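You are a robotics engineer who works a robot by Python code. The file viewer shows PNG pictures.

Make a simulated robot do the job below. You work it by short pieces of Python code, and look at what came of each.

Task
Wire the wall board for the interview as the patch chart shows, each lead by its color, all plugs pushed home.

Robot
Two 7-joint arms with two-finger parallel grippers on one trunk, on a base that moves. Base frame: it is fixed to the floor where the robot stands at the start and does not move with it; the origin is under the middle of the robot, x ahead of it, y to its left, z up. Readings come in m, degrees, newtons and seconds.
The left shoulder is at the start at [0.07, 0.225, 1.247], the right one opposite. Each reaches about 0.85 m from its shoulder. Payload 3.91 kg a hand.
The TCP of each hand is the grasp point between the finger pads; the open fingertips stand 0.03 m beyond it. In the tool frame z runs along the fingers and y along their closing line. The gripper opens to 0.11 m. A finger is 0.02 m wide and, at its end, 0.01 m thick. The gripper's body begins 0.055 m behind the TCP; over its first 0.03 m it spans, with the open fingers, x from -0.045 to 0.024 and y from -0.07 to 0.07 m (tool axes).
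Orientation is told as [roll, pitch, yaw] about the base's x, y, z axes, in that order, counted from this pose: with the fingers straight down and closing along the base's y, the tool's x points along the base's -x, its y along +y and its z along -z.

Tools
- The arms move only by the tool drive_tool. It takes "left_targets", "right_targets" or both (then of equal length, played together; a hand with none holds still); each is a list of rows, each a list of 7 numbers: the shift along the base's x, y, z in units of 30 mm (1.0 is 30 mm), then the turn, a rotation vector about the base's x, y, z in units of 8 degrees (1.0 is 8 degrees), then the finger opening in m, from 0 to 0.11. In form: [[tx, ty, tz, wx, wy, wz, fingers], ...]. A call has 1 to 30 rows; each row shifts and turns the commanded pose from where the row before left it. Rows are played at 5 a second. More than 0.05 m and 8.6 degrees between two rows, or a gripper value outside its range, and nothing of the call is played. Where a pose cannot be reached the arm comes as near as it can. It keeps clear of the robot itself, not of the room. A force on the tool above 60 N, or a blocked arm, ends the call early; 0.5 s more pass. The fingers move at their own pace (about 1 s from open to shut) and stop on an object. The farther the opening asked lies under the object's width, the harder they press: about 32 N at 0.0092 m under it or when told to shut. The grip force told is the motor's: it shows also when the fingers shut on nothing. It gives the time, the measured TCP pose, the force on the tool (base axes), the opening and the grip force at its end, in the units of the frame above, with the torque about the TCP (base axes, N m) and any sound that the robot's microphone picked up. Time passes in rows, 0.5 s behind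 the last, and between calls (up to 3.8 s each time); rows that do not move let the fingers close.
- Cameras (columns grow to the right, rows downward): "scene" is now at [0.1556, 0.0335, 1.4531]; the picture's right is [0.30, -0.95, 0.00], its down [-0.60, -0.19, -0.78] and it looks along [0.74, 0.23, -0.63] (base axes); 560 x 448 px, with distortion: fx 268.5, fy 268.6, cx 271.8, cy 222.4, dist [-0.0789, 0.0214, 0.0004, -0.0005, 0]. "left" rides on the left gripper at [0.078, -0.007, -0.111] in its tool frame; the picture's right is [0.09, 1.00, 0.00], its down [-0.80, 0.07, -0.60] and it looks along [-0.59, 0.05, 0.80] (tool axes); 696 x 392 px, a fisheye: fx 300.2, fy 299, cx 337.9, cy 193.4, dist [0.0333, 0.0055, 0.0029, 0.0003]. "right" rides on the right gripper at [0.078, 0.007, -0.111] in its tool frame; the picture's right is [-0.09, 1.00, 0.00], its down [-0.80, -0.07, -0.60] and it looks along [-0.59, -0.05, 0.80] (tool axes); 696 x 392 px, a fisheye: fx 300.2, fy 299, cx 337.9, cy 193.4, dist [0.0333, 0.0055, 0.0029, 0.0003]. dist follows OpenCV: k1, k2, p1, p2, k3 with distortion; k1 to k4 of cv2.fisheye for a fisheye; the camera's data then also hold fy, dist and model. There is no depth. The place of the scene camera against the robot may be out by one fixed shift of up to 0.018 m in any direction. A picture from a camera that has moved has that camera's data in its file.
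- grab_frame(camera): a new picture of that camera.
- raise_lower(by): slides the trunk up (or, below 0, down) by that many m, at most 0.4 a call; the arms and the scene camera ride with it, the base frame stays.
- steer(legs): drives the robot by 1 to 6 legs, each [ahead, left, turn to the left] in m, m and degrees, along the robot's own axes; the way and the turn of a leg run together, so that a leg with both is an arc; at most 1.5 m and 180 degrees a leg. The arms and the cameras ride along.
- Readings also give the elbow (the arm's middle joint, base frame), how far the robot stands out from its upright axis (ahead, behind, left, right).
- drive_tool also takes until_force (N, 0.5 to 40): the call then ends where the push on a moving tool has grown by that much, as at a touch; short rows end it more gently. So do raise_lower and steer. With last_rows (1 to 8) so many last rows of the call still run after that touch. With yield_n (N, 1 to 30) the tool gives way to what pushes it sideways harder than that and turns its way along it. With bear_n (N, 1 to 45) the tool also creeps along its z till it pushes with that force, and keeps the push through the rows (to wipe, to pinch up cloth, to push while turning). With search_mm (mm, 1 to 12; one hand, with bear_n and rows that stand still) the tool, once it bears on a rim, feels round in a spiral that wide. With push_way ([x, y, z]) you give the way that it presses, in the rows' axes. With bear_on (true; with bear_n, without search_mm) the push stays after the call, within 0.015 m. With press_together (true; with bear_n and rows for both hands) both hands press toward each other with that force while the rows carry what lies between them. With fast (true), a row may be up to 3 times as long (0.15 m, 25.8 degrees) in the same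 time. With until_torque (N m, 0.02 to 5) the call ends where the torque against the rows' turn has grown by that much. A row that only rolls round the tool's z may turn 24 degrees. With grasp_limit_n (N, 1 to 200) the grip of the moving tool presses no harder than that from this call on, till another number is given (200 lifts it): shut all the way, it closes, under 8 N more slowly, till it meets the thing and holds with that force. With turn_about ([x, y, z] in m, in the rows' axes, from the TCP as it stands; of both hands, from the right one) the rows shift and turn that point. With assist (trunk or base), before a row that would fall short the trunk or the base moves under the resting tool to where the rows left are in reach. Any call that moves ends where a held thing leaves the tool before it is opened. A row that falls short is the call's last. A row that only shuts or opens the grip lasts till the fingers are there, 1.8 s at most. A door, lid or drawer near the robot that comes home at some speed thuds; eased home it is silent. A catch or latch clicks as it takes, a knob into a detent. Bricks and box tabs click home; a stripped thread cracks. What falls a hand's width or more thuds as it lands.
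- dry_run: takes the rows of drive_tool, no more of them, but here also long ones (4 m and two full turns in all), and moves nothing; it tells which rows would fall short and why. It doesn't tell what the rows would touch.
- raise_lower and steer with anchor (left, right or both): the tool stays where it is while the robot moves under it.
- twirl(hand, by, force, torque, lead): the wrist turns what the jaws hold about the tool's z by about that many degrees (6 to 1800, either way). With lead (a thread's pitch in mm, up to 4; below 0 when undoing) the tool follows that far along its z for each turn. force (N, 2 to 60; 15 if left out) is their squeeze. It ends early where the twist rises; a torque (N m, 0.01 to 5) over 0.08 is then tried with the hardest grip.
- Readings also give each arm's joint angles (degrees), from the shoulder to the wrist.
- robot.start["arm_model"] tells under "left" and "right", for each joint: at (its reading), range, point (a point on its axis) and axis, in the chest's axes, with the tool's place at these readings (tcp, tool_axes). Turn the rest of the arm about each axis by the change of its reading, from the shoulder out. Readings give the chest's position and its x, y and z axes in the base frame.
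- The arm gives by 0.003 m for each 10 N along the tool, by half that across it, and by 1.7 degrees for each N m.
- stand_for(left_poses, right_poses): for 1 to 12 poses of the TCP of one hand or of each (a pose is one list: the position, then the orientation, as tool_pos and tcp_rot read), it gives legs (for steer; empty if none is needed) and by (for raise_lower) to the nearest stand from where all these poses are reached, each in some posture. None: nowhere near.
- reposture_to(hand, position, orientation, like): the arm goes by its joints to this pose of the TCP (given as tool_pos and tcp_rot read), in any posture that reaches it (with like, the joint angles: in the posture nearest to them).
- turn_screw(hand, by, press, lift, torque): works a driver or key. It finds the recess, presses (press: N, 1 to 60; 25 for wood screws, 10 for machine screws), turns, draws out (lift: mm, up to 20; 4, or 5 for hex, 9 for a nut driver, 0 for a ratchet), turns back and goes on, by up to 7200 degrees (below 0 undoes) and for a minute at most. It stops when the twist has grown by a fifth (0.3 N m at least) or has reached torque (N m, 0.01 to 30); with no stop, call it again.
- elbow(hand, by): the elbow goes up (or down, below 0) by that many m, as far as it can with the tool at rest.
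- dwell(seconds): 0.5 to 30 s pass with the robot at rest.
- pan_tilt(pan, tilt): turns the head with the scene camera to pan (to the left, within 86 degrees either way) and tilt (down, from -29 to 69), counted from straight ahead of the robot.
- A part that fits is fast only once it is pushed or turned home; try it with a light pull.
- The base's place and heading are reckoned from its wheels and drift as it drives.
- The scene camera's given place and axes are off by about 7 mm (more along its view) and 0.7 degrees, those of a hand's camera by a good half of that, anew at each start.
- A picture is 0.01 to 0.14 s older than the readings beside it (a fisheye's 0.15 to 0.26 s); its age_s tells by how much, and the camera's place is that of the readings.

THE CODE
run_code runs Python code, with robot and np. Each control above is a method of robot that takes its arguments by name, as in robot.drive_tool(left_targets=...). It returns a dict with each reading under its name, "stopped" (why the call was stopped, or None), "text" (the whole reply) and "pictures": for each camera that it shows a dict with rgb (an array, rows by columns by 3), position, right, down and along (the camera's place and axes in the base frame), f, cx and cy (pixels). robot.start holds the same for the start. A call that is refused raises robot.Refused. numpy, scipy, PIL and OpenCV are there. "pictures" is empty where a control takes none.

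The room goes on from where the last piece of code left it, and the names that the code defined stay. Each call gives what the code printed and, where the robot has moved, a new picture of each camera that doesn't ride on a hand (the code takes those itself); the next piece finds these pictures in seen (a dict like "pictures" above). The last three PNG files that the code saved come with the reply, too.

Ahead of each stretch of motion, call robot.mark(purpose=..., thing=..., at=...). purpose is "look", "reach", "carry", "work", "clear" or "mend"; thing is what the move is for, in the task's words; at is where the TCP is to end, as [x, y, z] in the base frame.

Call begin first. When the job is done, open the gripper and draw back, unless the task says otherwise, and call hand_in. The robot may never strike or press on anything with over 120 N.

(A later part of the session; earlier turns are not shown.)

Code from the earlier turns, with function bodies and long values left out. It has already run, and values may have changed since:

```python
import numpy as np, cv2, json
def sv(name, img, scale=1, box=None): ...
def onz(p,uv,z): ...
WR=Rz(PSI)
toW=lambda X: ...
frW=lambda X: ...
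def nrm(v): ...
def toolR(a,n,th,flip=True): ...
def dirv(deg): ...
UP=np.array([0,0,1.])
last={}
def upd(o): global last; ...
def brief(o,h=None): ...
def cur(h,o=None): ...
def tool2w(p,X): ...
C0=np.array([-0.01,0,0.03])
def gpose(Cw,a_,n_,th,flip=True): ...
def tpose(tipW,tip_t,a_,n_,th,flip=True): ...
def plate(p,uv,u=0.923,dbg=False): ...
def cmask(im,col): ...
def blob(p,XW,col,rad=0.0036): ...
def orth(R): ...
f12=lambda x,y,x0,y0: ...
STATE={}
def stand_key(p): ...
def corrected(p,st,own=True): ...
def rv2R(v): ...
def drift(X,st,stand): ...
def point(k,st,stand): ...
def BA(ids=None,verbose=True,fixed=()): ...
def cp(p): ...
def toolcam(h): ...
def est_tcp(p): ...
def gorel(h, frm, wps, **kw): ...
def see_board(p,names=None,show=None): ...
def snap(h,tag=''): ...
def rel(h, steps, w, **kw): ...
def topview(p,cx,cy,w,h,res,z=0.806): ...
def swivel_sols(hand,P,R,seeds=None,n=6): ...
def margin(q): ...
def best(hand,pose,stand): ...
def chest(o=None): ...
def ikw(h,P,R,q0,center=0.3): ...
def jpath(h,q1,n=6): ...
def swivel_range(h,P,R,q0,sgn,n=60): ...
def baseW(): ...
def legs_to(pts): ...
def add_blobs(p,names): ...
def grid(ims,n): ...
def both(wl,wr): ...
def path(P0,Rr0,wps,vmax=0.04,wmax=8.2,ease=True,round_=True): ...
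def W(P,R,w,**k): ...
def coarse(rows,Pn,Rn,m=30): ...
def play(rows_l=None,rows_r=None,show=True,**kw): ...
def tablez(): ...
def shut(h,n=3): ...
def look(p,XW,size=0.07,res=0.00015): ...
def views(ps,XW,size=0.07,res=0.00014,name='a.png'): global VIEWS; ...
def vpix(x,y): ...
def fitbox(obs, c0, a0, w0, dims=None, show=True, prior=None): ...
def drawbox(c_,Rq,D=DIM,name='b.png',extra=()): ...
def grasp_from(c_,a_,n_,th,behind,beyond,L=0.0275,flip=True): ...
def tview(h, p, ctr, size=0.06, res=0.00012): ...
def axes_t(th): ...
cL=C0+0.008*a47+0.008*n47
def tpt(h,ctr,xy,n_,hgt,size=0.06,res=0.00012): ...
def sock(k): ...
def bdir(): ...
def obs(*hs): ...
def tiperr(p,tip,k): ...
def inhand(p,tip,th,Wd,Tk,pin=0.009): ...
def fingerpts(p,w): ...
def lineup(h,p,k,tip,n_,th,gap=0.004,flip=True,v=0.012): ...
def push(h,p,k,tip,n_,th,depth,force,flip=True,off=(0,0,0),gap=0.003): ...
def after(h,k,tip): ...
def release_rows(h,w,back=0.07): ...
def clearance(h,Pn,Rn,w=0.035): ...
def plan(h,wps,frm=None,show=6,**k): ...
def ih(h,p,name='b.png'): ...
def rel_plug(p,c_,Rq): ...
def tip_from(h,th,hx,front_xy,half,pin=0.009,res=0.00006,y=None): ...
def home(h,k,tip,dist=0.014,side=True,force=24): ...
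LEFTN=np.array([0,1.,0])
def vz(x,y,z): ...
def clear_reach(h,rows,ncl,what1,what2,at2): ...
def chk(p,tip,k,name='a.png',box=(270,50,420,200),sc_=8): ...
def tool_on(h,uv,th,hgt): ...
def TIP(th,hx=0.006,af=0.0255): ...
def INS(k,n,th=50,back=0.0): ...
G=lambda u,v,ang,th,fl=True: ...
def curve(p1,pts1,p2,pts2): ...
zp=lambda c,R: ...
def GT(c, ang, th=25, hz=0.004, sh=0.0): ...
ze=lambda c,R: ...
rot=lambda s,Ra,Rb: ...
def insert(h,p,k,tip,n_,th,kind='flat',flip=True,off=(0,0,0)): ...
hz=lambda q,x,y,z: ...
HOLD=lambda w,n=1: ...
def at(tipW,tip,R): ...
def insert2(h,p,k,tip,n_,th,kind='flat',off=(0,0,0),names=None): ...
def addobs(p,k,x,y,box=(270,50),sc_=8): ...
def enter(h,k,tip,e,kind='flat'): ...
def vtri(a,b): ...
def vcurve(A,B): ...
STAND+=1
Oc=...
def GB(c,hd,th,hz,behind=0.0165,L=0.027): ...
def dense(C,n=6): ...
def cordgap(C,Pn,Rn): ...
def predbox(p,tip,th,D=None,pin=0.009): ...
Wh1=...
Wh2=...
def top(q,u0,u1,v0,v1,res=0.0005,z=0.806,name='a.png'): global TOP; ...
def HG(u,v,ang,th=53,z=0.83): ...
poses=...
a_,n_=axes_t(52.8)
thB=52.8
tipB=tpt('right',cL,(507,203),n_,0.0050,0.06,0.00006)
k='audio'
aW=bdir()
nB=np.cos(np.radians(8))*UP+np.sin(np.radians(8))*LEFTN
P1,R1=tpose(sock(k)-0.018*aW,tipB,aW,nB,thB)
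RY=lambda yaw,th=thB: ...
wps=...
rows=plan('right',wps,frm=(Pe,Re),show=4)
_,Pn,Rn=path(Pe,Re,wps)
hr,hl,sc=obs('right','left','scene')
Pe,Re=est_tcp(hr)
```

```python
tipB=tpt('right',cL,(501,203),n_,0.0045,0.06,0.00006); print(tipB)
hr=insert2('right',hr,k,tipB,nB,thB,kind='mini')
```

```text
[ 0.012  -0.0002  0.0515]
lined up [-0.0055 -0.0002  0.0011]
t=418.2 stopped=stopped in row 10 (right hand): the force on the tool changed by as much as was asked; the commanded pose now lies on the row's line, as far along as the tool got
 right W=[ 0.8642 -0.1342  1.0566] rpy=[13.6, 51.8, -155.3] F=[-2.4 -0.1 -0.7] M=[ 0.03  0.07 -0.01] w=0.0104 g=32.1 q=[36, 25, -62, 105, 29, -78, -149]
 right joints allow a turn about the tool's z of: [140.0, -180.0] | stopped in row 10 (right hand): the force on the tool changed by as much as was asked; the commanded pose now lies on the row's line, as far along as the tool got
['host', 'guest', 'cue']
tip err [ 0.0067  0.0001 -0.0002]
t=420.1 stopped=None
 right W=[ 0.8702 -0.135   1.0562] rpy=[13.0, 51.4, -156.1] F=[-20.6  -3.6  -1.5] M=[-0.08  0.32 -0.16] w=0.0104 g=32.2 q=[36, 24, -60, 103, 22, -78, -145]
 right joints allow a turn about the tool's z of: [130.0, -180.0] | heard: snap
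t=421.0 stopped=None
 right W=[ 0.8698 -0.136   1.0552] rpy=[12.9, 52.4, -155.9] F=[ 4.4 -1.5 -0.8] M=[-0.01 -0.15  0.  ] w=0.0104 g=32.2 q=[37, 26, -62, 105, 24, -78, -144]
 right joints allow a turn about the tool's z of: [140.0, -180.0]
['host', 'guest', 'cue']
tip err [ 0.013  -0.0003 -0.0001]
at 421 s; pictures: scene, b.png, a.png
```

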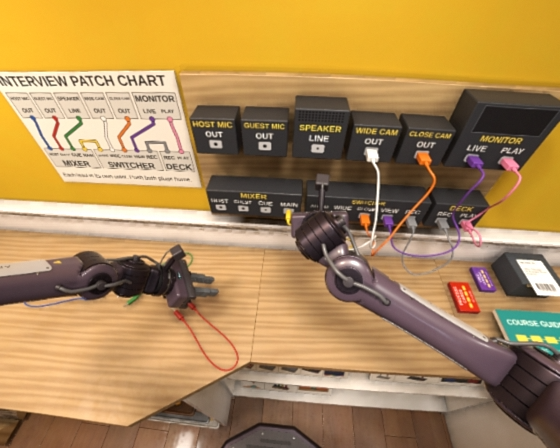

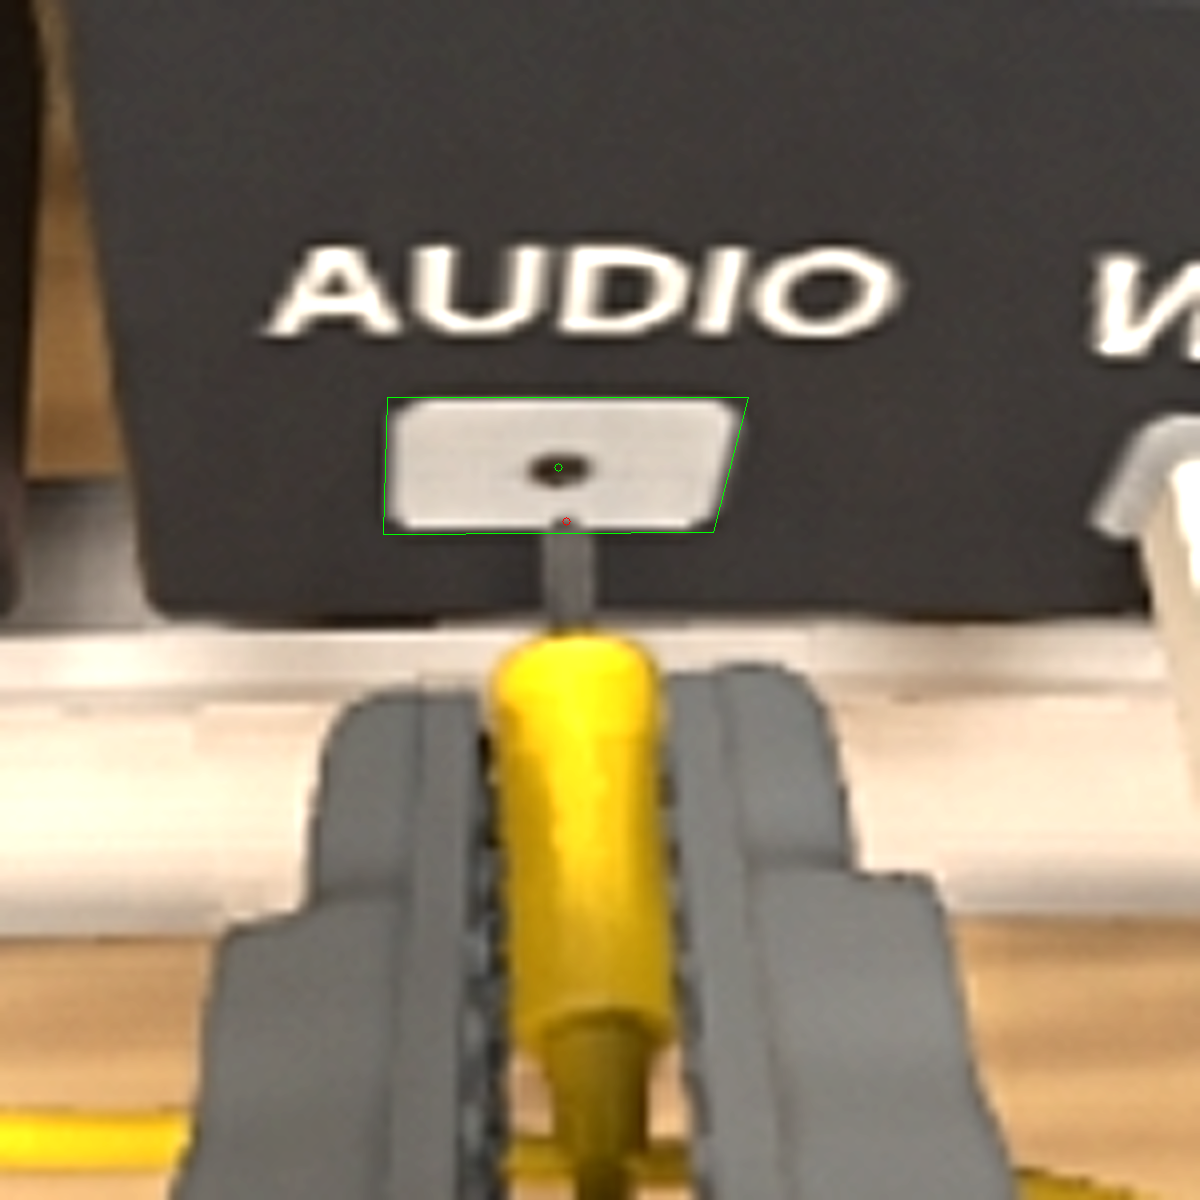

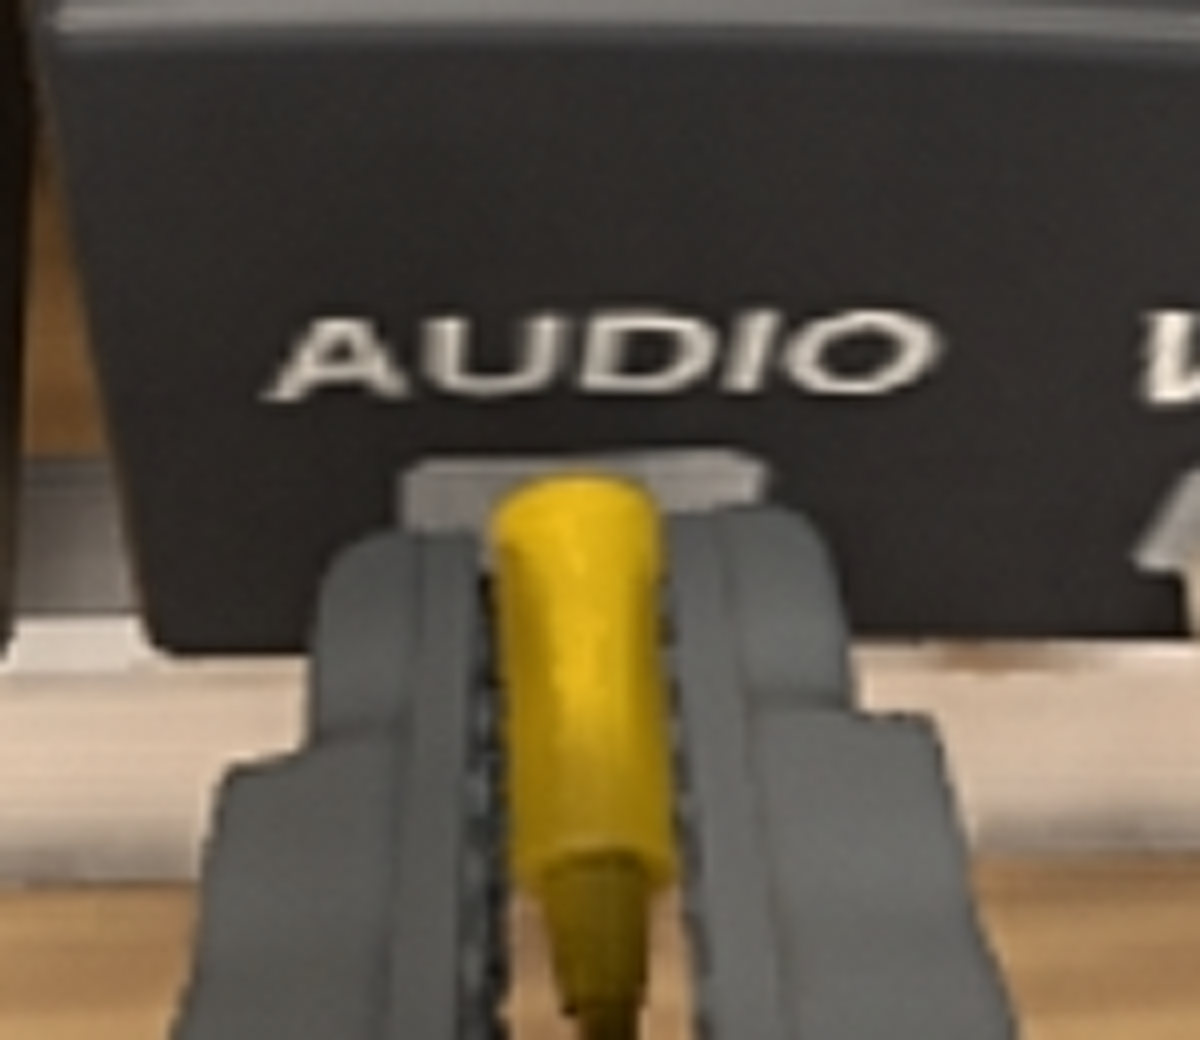

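```python
for st in [(0.225,0.15,0,1.325),(0.225,0.13,0,1.325),(0.225,0.15,-3,1.325),(0.225,0.15,0,1.29)]:
    print(st,[(a,best('left',HG(0.8,-0.12,a),st)[0]) for a in (90,120,150,170)],[(a,best('right',HG(0.8,-0.12,a),st)[0]) for a in (150,180,210)],[(n,best(h,p,st)[0]) for h,n,p in poses if n in('Gd','Gg','Bg','cue')])
Pc,Rc=cur('right'); Rw=RY(70,53)
wps=[W(Pc,Rc,0.028,n=3),W(Pc-0.035*Rc[:,2],Rc,0.028,v=0.018),W(Pc-0.08*Rc[:,2]+frW([-0.01,0,0]),Rc,0.028),W(frW([0.745,-0.10,1.07]),rot(0.35,Rc,Rw),0.028),W(frW([0.715,-0.06,0.99]),Rw,0.028)]
rowsR=plan('right',wps,show=5); _,Pn,Rn=path(Pc,Rc,wps); print(cordgap(Wh1,Pn,Rn),cordgap(Wh2,Pn,Rn))
```

```text
(0.225, 0.15, 0, 1.325) [(90, -99), (120, -99), (150, -99), (170, -99)] [(150, 50), (180, 53), (210, 52)] [('Gd', 17), ('Gg', 22), ('cue', 29), ('Bg', 18)]
(0.225, 0.13, 0, 1.325) [(90, -99), (120, 0), (150, -99), (170, -99)] [(150, 48), (180, 53), (210, 52)] [('Gd', 15), ('Gg', 18), ('cue', 32), ('Bg', 12)]
(0.225, 0.15, -3, 1.325) [(90, -99), (120, 0), (150, -99), (170, -99)] [(150, 49), (180, 56), (210, 50)] [('Gd', 20), ('Gg', 16), ('cue', 33), ('Bg', 22)]
(0.225, 0.15, 0, 1.29) [(90, -99), (120, 0), (150, -99), (170, -99)] [(150, 45), (180, 48), (210, 49)] [('Gd', 20), ('Gg', 29), ('cue', 31), ('Bg', 21)]
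15 rows; every row is in reach
clear: body-board 0.055 (row 0), fingers-board 0.006, body-table 0.187, fingers-table 0.164
0 [  39   28  -61  105   12  -78 -133] 0.0 elb [ 0.53 -0.42  1.11]
5 [  42   30  -58  111  -23  -83 -102] 0.0 elb [ 0.54 -0.43  1.13]
10 [ 39  44 -61 128 -34 -60 -98] 0.0 elb [ 0.5  -0.49  1.15]
15 [  45   48  -72  113  -32  -12 -123] 0.0 elb [ 0.51 -0.51  1.17]
[0.04  0.04  0.04  0.04  0.04  0.044 0.067 0.082 0.087 0.093 0.094 0.092 0.092 0.088 0.087 0.092] [0.03  0.03  0.03  0.03  0.03  0.036 0.058 0.064 0.071 0.083 0.087 0.078 0.073 0.072 0.068 0.066]
at 421 s; pictures: scene
```

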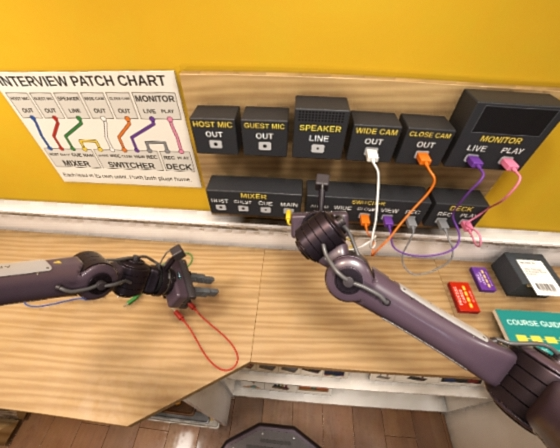

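```python
poses=[('left','Gt',GT(np.array([0.7365,0.36]),-36,25)),('left','Gd',GT(np.array([0.735,0.295]),-120,25)),('right','Gg',G(0.735,0.295,85,53)),('right','Gg100',G(0.735,0.295,100,53)),('right','spk',INS('speaker',UP,55)),
 ('left','Gh',HG(0.8,-0.115,115)),('left','cue',INS('cue',LEFTN,55)),('right','gm',INS('guestmic',UP,55,0.02)),
 ('left','Bg',G(0.73,0.4935,-82,53)),('left','hm',INS('hostmic',UP,55,0.02))]
for st in [(0.225,0.10,0,1.27),(0.225,0.11,-3,1.27),(0.225,0.10,-3,1.24),(0.23,0.08,0,1.25),(0.225,0.12,-5,1.26)]:
    print(st,[(n,best(h,p,st)[0]) for h,n,p in poses])
```

```text
(0.225, 0.1, 0, 1.27) [('Gt', 39), ('Gd', 9), ('Gg', 28), ('Gg100', 18), ('spk', 21), ('Gh', 15), ('cue', 41), ('gm', 18), ('Bg', 16), ('hm', 18)]
(0.225, 0.11, -3, 1.27) [('Gt', 41), ('Gd', 8), ('Gg', 25), ('Gg100', 14), ('spk', 23), ('Gh', 18), ('cue', 43), ('gm', 18), ('Bg', 18), ('hm', 16)]
(0.225, 0.1, -3, 1.24) [('Gt', 38), ('Gd', 6), ('Gg', 25), ('Gg100', 16), ('spk', 19), ('Gh', 22), ('cue', 46), ('gm', 15), ('Bg', 16), ('hm', 14)]
(0.23, 0.08, 0, 1.25) [('Gt', 37), ('Gd', 6), ('Gg', 26), ('Gg100', 18), ('spk', 17), ('Gh', 21), ('cue', 45), ('gm', 15), ('Bg', 13), ('hm', 15)]
(0.225, 0.12, -5, 1.26) [('Gt', 41), ('Gd', 7), ('Gg', 24), ('Gg100', 14), ('spk', 21), ('Gh', 20), ('cue', 44), ('gm', 19), ('Bg', 21), ('hm', 14)]
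at 421 s; pictures: none, as the robot has not moved
```

```python
robot.mark(purpose='clear',thing='yellow plug in SWITCHER AUDIO',at=list(map(float,Pn[-1])))
o=play(rows_r=rowsR[:7])
hr=snap('right'); sv('a.png',hr['rgb'],2)
```

```text
t=424.6 stopped=None
 right W=[ 0.781  -0.1232  1.0963] rpy=[12.3, 52.2, -151.3] F=[-0.5 -0.8  0.3] M=[-0.   -0.01  0.  ] w=0.0274 g=0.0 q=[42, 34, -71, 124, 25, -88, -139]
 right joints allow a turn about the tool's z of: [350.0, -100.0]
at 425 s; pictures: scene, a.png
```

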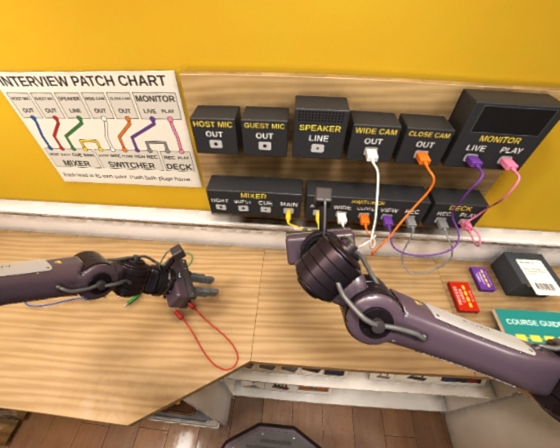

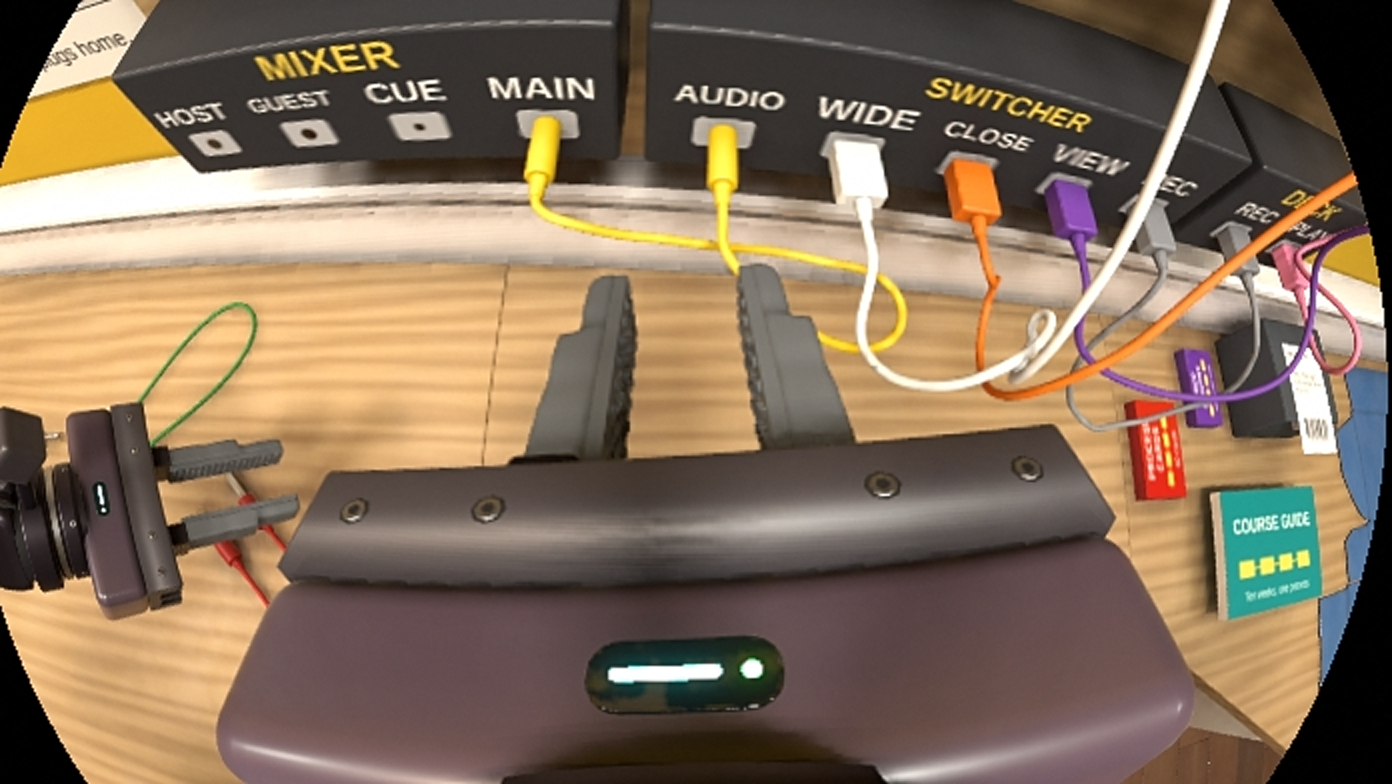

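```python
o=play(rows_r=rowsR[7:])
print(legs_to([(0.225,0.11,-2)]), last['chest position'])
robot.mark(purpose='reach',thing='green lead',at=list(map(float,frW([0.71,0.32,0.86]))))
o=upd(robot.steer(legs=legs_to([(0.225,0.11,-2)]))); STAND+=1; brief(o); print(baseW())
if not o['stopped']:
    o=upd(robot.raise_lower(by=float(1.285-last['chest position'][2]))); brief(o); print(last['chest position'])
hl,hr,sc=obs('left','right','scene'); aW=bdir(); print(STATE['s_%d'%STAND]); sv('a.png',hl['rgb'],2)
```

```text
t=427.2 stopped=None
 right W=[ 0.7133 -0.0587  0.9908] rpy=[-0.2, 52.9, -96.6] F=[ 0.5 -0.  -0.3] M=[ 0.01 -0.02 -0.02] w=0.0274 g=0.1 q=[7, 17, -19, 110, -68, -31, -147]
 right joints allow a turn about the tool's z of: [330.0, -40.0]
[[-0.05588385187989229, 0.18393109538879948, -2.0999999999999996]] [0.2905, -0.0075, 1.3229]
t=429.3 stopped=None
 left W=[0.7085 0.3003 0.9006] rpy=[-0.4, 45.0, 131.1] F=[0.4 0.1 0.1] M=[0. 0. 0.] w=0.0277 g=0.1 q=[77, 66, -120, 101, -10, 10, -120]
 right W=[0.6598 0.1094 0.9911] rpy=[-0.1, 52.9, -98.6] F=[-0.3  1.5 -0.4] M=[0.03 0.02 0.  ] w=0.0274 g=0.1 q=[7, 17, -19, 110, -68, -31, -147]
(array([0.2273, 0.1126]), np.float64(-1.5999999999999996))
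t=430.4 stopped=None
 left W=[0.7069 0.2984 0.8643] rpy=[-0.5, 45.0, 131.0] F=[-0.4 -0.8 -0.8] M=[-0.01 -0.03 -0.02] w=0.0277 g=0.1 q=[77, 66, -121, 101, -9, 10, -120]
 right W=[0.6588 0.109  0.9546] rpy=[-0.2, 52.9, -98.6] F=[0.7 0.8 0.2] M=[-0.01 -0.02  0.01] w=0.0274 g=0.1 q=[7, 17, -19, 110, -68, -31, -147]
[0.1976, 0.1571, 1.2838]
[[], [], ['host', 'guest', 'cue', 'hostmic', 'guestmic', 'speaker']]
[-0.0016  0.0034 -0.0001 -0.0003 -0.      0.0047]
at 430 s; pictures: scene, a.png
```

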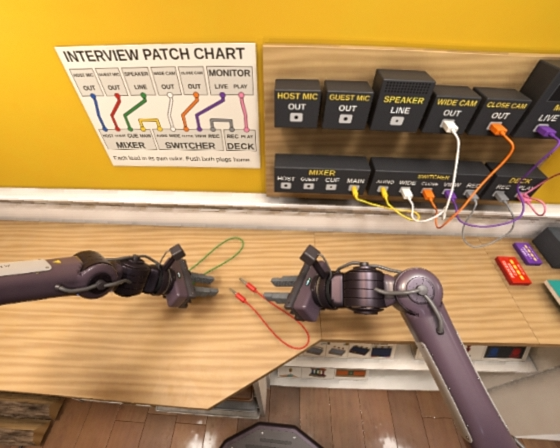

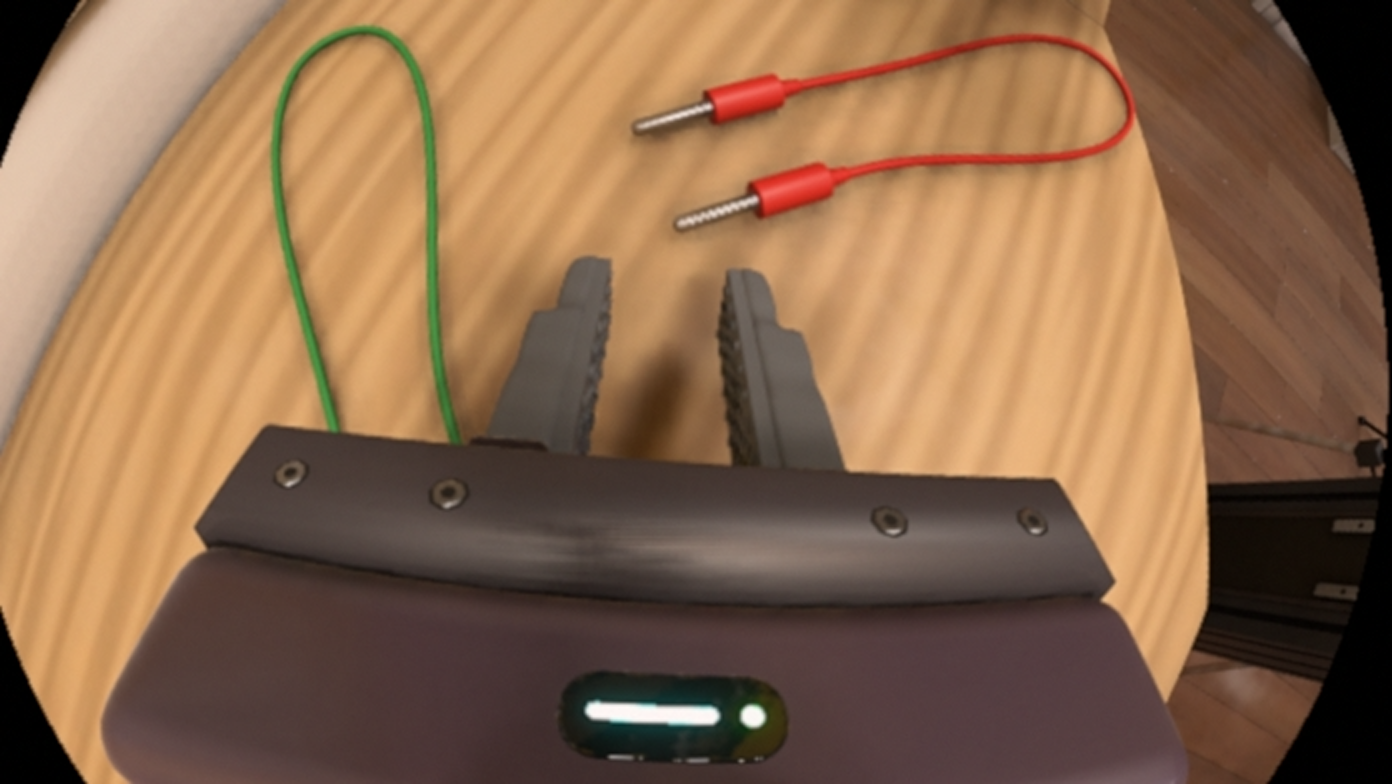

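```python
ST=(0.2273,0.1126,-1.6,1.284)
for th in (25,35,45,52):
    print(th,best('left',GT(np.array([0.7365,0.36]),-36,th),ST),[best('left',GT(np.array([0.73,0.295]),a,th),ST) for a in (-105,-115,-125)])
print(toW(last['right_elbow']),toW(last['left_elbow']))
print(robot.start['arm_model']['left'][-1] if isinstance(robot.start['arm_model']['left'],list) else {k_:(v if k_!='joints' else [j['range'] for j in v]) for k_,v in robot.start['arm_model']['left'].items()})
```

```text
25 (42, [48, 63, -76, 96, -41, -15, -106]) [(16, [81, 41, -117, 75, -46, 24, -155]), (11, [85, 36, -126, 72, -44, 32, -161]), (6, [89, 30, -136, 69, -40, 39, -165])]
35 (45, [30, 66, -62, 99, -29, -12, -115]) [(16, [81, 41, -122, 70, -38, 38, -155]), (13, [85, 34, -134, 65, -33, 47, -158]), (2, [88, 27, -145, 61, -25, 55, -159])]
45 (44, [23, 69, -62, 99, -13, -5, -120]) [(18, [79, 40, -128, 64, -25, 52, -151]), (6, [67, 24, -101, 30, -77, 50, 158]), (8, [73, 17, -130, 28, -63, 72, 164])]
52 (46, [20, 70, -64, 98, -2, 0, -122]) [(14, [77, 38, -133, 58, -10, 62, -142]), (3, [69, 21, -122, 27, -61, 75, 168]), (1, [65, 22, -145, 24, 44, 87, -104])]
[ 0.3361 -0.2072  1.0002] [0.4394 0.5899 1.2442]
{'at': [-4.05, 144.57, 22.12, 104.76, -83.76, 55.51, 121.59], 'range': [[-66.0, 170.0], [-23.0, 147.0], [-147.0, 147.0], [2.0, 144.0], [-84.0, 84.0], [-115.0, 115.0], [-172.0, 172.0]], 'point': [[0.0664, 0.1538, 0.0005], [0.0664, 0.2238, 0.0006], [0.0714, 0.2759, 0.0738], [0.1017, 0.3913, 0.2478], [0.3624, 0.2743, 0.2479], [0.3949, 0.327, 0.2056], [0.3952, 0.3271, 0.1506]], 'axis': [[0.0, -1.0, -0.001], [0.9977, 0.0001, -0.0677], [-0.0551, -0.5789, -0.8135], [0.3393, 0.7554, -0.5605], [-0.2926, -0.4816, -0.8261], [-0.8518, 0.5238, -0.0037], [-0.0048, -0.0009, 1.0]], 'slides': [False, False, False, False, False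, False, False], 'tcp': [0.3959, 0.3272, 0.0156], 'tool_axes': [[-1.0, 0.0, -0.0048], [0.0, 1.0, 0.0009], [0.0048, 0.0009, -1.0]]}
at 430 s; pictures: none, as the robot has not moved
```

```python
q=cp(hl)
near=np.array([toW(onz(q,np.array(p)/2-0.25,0.802)) for p in [(457,440),(441,370),(433,300),(433,200),(424,110),(400,50),(365,30)]]); print(near.round(3))
far=np.array([toW(onz(q,np.array(p)/2-0.25,0.802)) for p in [(310,52),(278,120),(280,220),(305,320),(334,428)]]); print(far.round(3))
red=np.array([toW(onz(q,np.array(p)/2-0.25,0.807)) for p in [(634,129),(712,105),(780,91),(676,226),(757,199),(829,181)]]); print(red.round(4))
print(np.linalg.norm(red[0]-red[1]),np.linalg.norm(red[1]-red[2]),np.linalg.norm(red[3]-red[4]),np.linalg.norm(red[4]-red[5]))
sv('a.png',hr['rgb'],2)
```

```text
[[0.755 0.345 0.802]
 [0.773 0.329 0.802]
 [0.79  0.311 0.802]
 [0.813 0.281 0.802]
 [0.843 0.252 0.802]
 [0.874 0.233 0.802]
 [0.898 0.232 0.802]]
[[0.915 0.252 0.802]
 [0.902 0.285 0.802]
 [0.866 0.318 0.802]
 [0.829 0.343 0.802]
 [0.795 0.367 0.802]]
[[0.7652 0.2223 0.807 ]
 [0.7474 0.1975 0.807 ]
 [0.7299 0.1764 0.807 ]
 [0.7324 0.2471 0.807 ]
 [0.7145 0.2227 0.807 ]
 [0.6966 0.2009 0.807 ]]
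0.03050341457513526 0.02747667067444697 0.03017281357499276 0.028273146736141196
at 430 s; pictures: a.png
```

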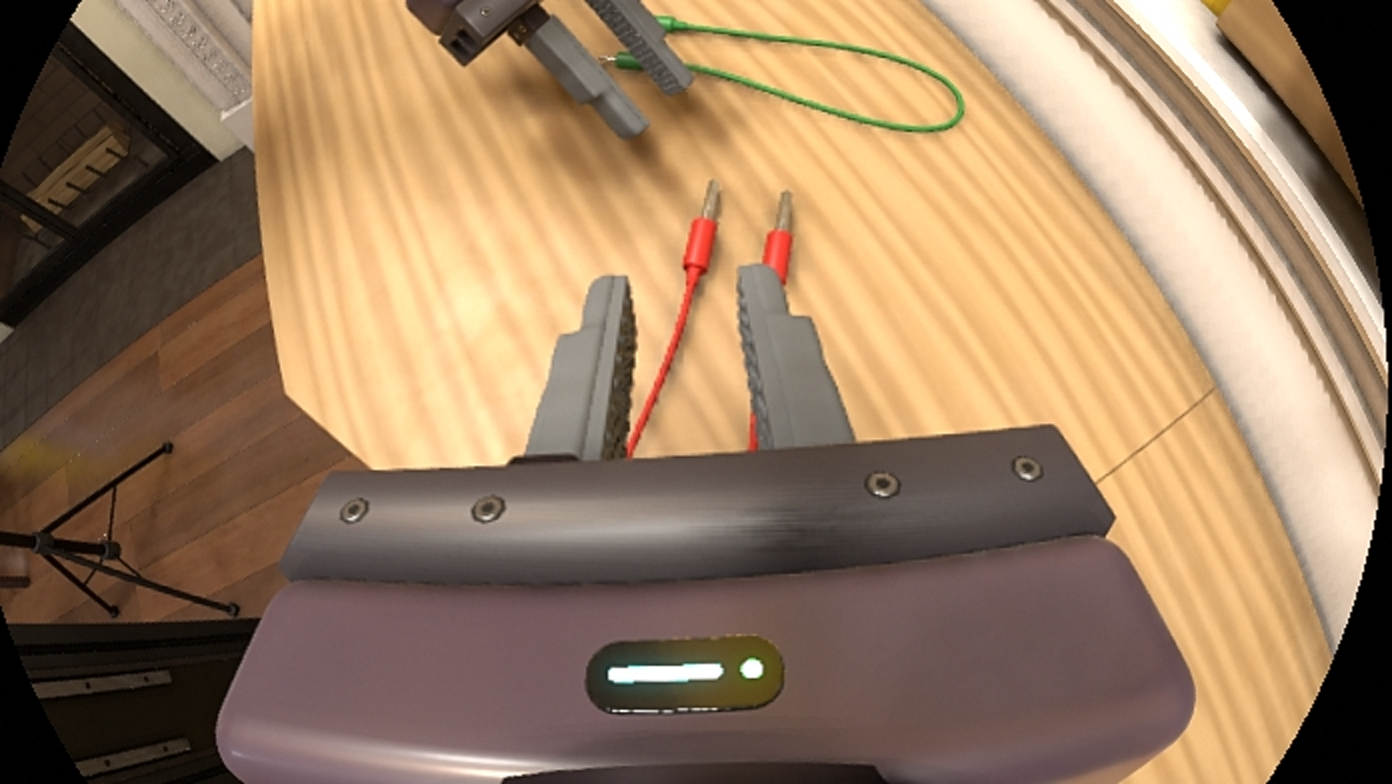

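```python
g=np.array([0.826,0.2675]); 
def GC(c,ang,th=25,hz=0.0): return gpose(np.r_[c[:2],tablez()+hz]+dirv(ang)*(-0.001),dirv(ang),UP,th)
Pg,Rg=GC(g,-45,25)
print(best('left',(Pg,Rg),ST),[best('left',GC(np.array([0.795,0.04]),a,25),ST) for a in (-95,-105)],[best('right',G(0.795,0.16,a,53),ST) for a in (80,90,100)])
rowsL=plan('left',[W(Pg+frW([-0.012,0.006,0.03]),Rg,0.024,v=0.03)],show=0)
Pw,Rw=frW([0.68,-0.07,0.95]),RY(80,53)
rowsR=plan('right',[W(Pw,Rw,0.028)],show=2)
```

```text
(38, [62, 39, -86, 72, -45, -8, -110]) [(22, [76, 0, -117, 43, -42, 26, -128]), (17, [78, -5, -128, 38, -36, 38, -130])] [(37, [65, 18, -106, 57, -15, 26, -124]), (26, [67, 12, -112, 46, -16, 40, -127]), (12, [68, 3, -127, 32, -3, 56, -119])]
4 rows; every row is in reach
clear: body-board 0.047 (row 4), fingers-board 0.108, body-table 0.071, fingers-table 0.030
5 rows; every row is in reach
clear: body-board 0.162 (row 5), fingers-board 0.192, body-table 0.147, fingers-table 0.124
0 [  13   27  -29  111  -60  -25 -141] 0.0 elb [ 0.36 -0.25  1.02]
2 [  22   46  -37  110  -54   -5 -138] 0.0 elb [ 0.38 -0.33  1.09]
4 [  31   59  -47  105  -51   12 -141] 0.0 elb [ 0.38 -0.37  1.15]
5 [  36   63  -52  101  -51   20 -144] 0.0 elb [ 0.38 -0.38  1.17]
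at 430 s; pictures: scene
```

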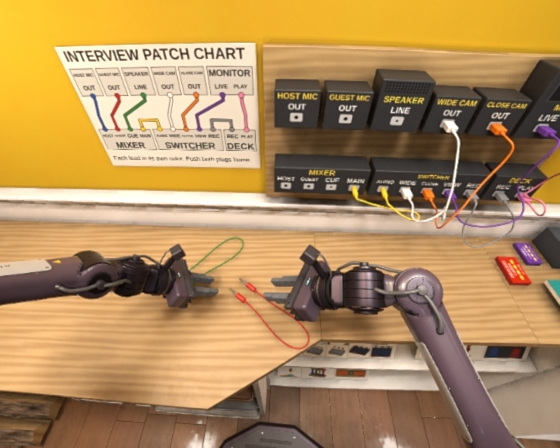

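```python
robot.mark(purpose='reach',thing='green lead, by its cord',at=list(map(float,Pg)))
o=play(rows_l=rowsL+HOLD(0.024,2),rows_r=rowsR)
hl,hr,sc=obs('left','right','scene')
views([cp(hl),cp(sc)],[g[0],g[1],0.802],size=0.09,res=0.00015,name='a.png')
```

```text
t=432.6 stopped=None
 left W=[0.812  0.2752 0.8611] rpy=[0.0, 24.9, 148.1] F=[ 0.   0.2 -0.1] M=[ 0.01 -0.02 -0.02] w=0.0236 g=0.0 q=[83, 43, -115, 83, -35, 0, -93]
 right W=[ 0.6796 -0.0705  0.9492] rpy=[0.2, 53.2, -86.8] F=[ 0.9 -0.3  0.1] M=[-0.   -0.01  0.03] w=0.0274 g=0.1 q=[18, 51, -24, 99, -69, 10, -153]
 left joints allow a turn about the tool's z of: [90.0, -360.0] | right joints allow a turn about the tool's z of: [330.0, -20.0]
[[], [], ['host', 'guest', 'cue', 'hostmic', 'guestmic', 'speaker']]
at 433 s; pictures: scene, a.png
```

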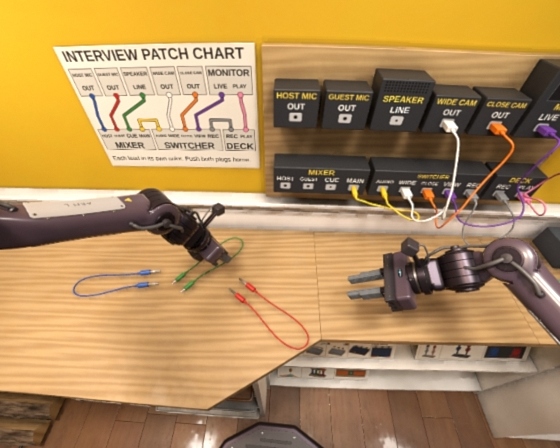

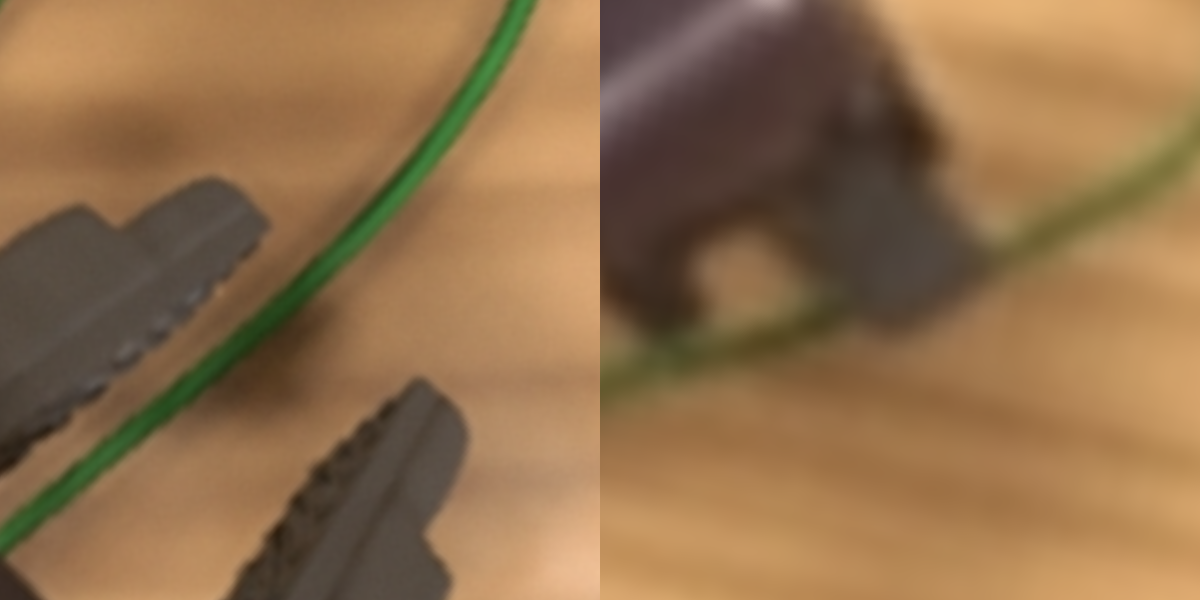

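```python
g=vz(296,297,0.802); print(g)
Pg,Rg=GC(g,-45,25,hz=0.002); Pe,Re=est_tcp(hl)
o=play(rows_l=path(Pe,Re,[W(Pg+[0,0,0.006],Rg,0.022,v=0.014),W(Pg,Rg,0.022,v=0.006)])[0])
o=rel('left',[([0,0,-0.004],4)],0.022,until_force=2)
o=shut('left',4)
hl=snap('left'); ih('left',hl); Pe,Re=est_tcp(hl); print('C0 z',toW(Pe+Re@C0)[2]-tablez())
```

```text
[0.8264 0.268  0.802 ]
t=433.7 stopped=None
 left W=[0.8237 0.272  0.8343] rpy=[0.1, 24.8, 148.1] F=[-0.2 -0.6  0.7] M=[ 0.01 -0.01 -0.04] w=0.0218 g=0.0 q=[80, 38, -115, 76, -32, 1, -94]
 left joints allow a turn about the tool's z of: [100.0, -360.0]
t=435.2 stopped=stopped in row 4 (left hand): the force on the tool changed by as much as was asked; the commanded pose now lies on the row's line, as far along as the tool got
 left W=[0.8234 0.2708 0.8305] rpy=[0.1, 24.7, 148.2] F=[ 0.1 -0.8  0.2] M=[ 0.01 -0.02 -0.02] w=0.0218 g=0.1 q=[79, 38, -115, 76, -32, 1, -94]
 left joints allow a turn about the tool's z of: [100.0, -360.0] | stopped in row 4 (left hand): the force on the tool changed by as much as was asked; the commanded pose now lies on the row's line, as far along as the tool got
t=436.6 stopped=None
 left W=[0.8232 0.2705 0.8306] rpy=[-0.3, 25.1, 148.1] F=[ 0.1 -0.2  0.8] M=[0.   0.01 0.  ] w=0.0024 g=31.8 q=[79, 38, -115, 76, -32, 1, -94]
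 left joints allow a turn about the tool's z of: [100.0, -360.0]
C0 z -0.0013416235200814919
at 437 s; pictures: scene, b.png
```

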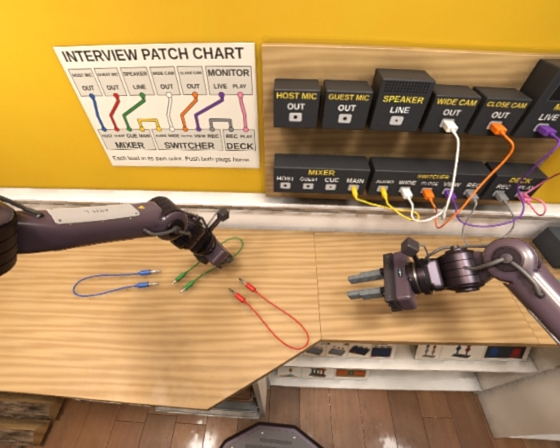

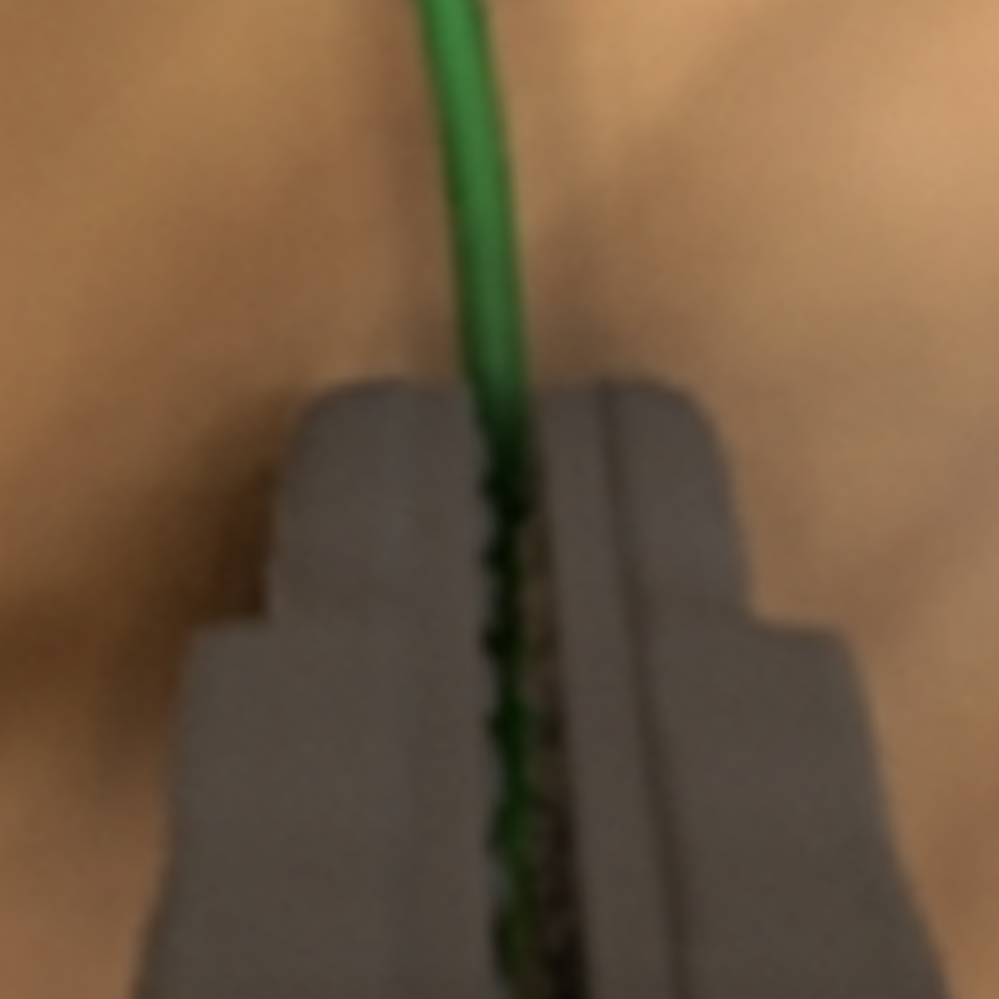

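```python
way=[(0.830,0.262,-48,0.008),(0.84,0.19,-75,0.01),(0.825,0.10,-97,0.01),(0.785,0.015,-106,0.008)]
p_=np.array([0.7365,0.36]); L_=np.linalg.norm(p_-g[:2]); pts=dense([g[:2].tolist()+[0]]+[[w_[0],w_[1],0] for w_ in way],20)[:,:2]
tr=[]
for x in pts: d_=p_-x; p_=x+d_/np.linalg.norm(d_)*min(L_,np.linalg.norm(d_)); tr.append(np.r_[p_,np.degrees(np.arctan2(d_[1],d_[0]))])
print(np.array(tr)[::11].round(3))
wps=[W(*GC(np.array(w_[:2]),w_[2],25,hz=w_[3]),0,v=0.028) for w_ in way]+[W(*GC(np.array([0.783,0.01]),-106,25,hz=0.002),0,v=0.01)]
rows=plan('left',wps,frm=(Pe,Re),show=4)
```

```text
[[  0.736   0.36  134.338]
 [  0.739   0.358 134.022]
 [  0.741   0.356 133.713]
 [  0.754   0.34  127.852]
 [  0.771   0.316 121.467]
 [  0.785   0.288 113.583]
 [  0.797   0.254 105.053]
 [  0.804   0.218  97.494]
 [  0.805   0.181  88.835]
 [  0.802   0.142  82.369]]
12 rows; every row is in reach
clear: body-board 0.023 (row 7), fingers-board 0.077, body-table 0.061, fingers-table -0.001
0 [  75   39 -108   74  -35   -1  -98] 0.0 elb [0.54 0.49 1.21]
4 [  75   24 -105   56  -45   15 -126] 0.0 elb [0.58 0.42 1.21]
8 [  78    4 -119   42  -43   32 -135] 0.0 elb [0.6  0.32 1.21]
12 [  78   -6 -125   39  -39   35 -131] 0.0 elb [0.59 0.27 1.21]
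at 437 s; pictures: scene
```

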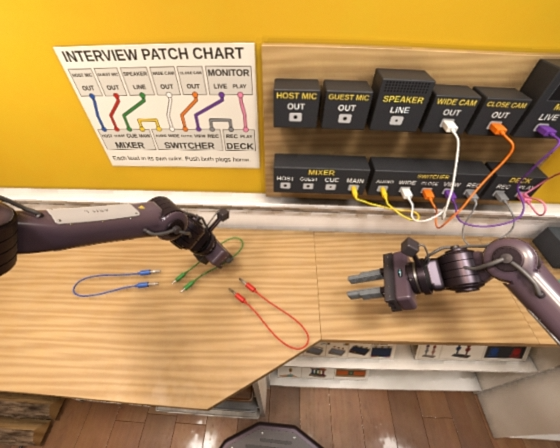

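```python
way=[(0.829,0.262,-48,0.008),(0.832,0.19,-72,0.01),(0.812,0.10,-94,0.01),(0.778,0.018,-106,0.008)]
wps=[W(*GC(np.array(w_[:2]),w_[2],25,hz=w_[3]),0,v=0.028) for w_ in way]+[W(*GC(np.array([0.776,0.013]),-106,25,hz=0.002),0,v=0.01)]
rows=plan('left',wps,frm=(Pe,Re),show=0)
robot.mark(purpose='carry',thing='green lead, drawn round so that a plug can be taken from behind',at=list(map(float,wps[-1]['P'])))
o=play(rows_l=rows)
hl,hr,sc=obs('left','right','scene'); top(cp(sc),0.55,0.96,-0.2,0.5); sv('b.png',hr['rgb'],2)
```

```text
11 rows; every row is in reach
clear: body-board 0.039 (row 7), fingers-board 0.085, body-table 0.061, fingers-table -0.001
t=439.4 stopped=None
 left W=[0.7774 0.0156 0.8351] rpy=[0.6, 25.1, 88.0] F=[ 0.3 -0.1  0.6] M=[0.01 0.01 0.03] w=0.0021 g=31.6 q=[80, -4, -127, 46, -35, 34, -126]
 left joints allow a turn about the tool's z of: [60.0, -360.0]
[[], [], ['host', 'guest', 'cue', 'hostmic', 'guestmic', 'speaker']]
at 439 s; pictures: scene, a.png, b.png
```

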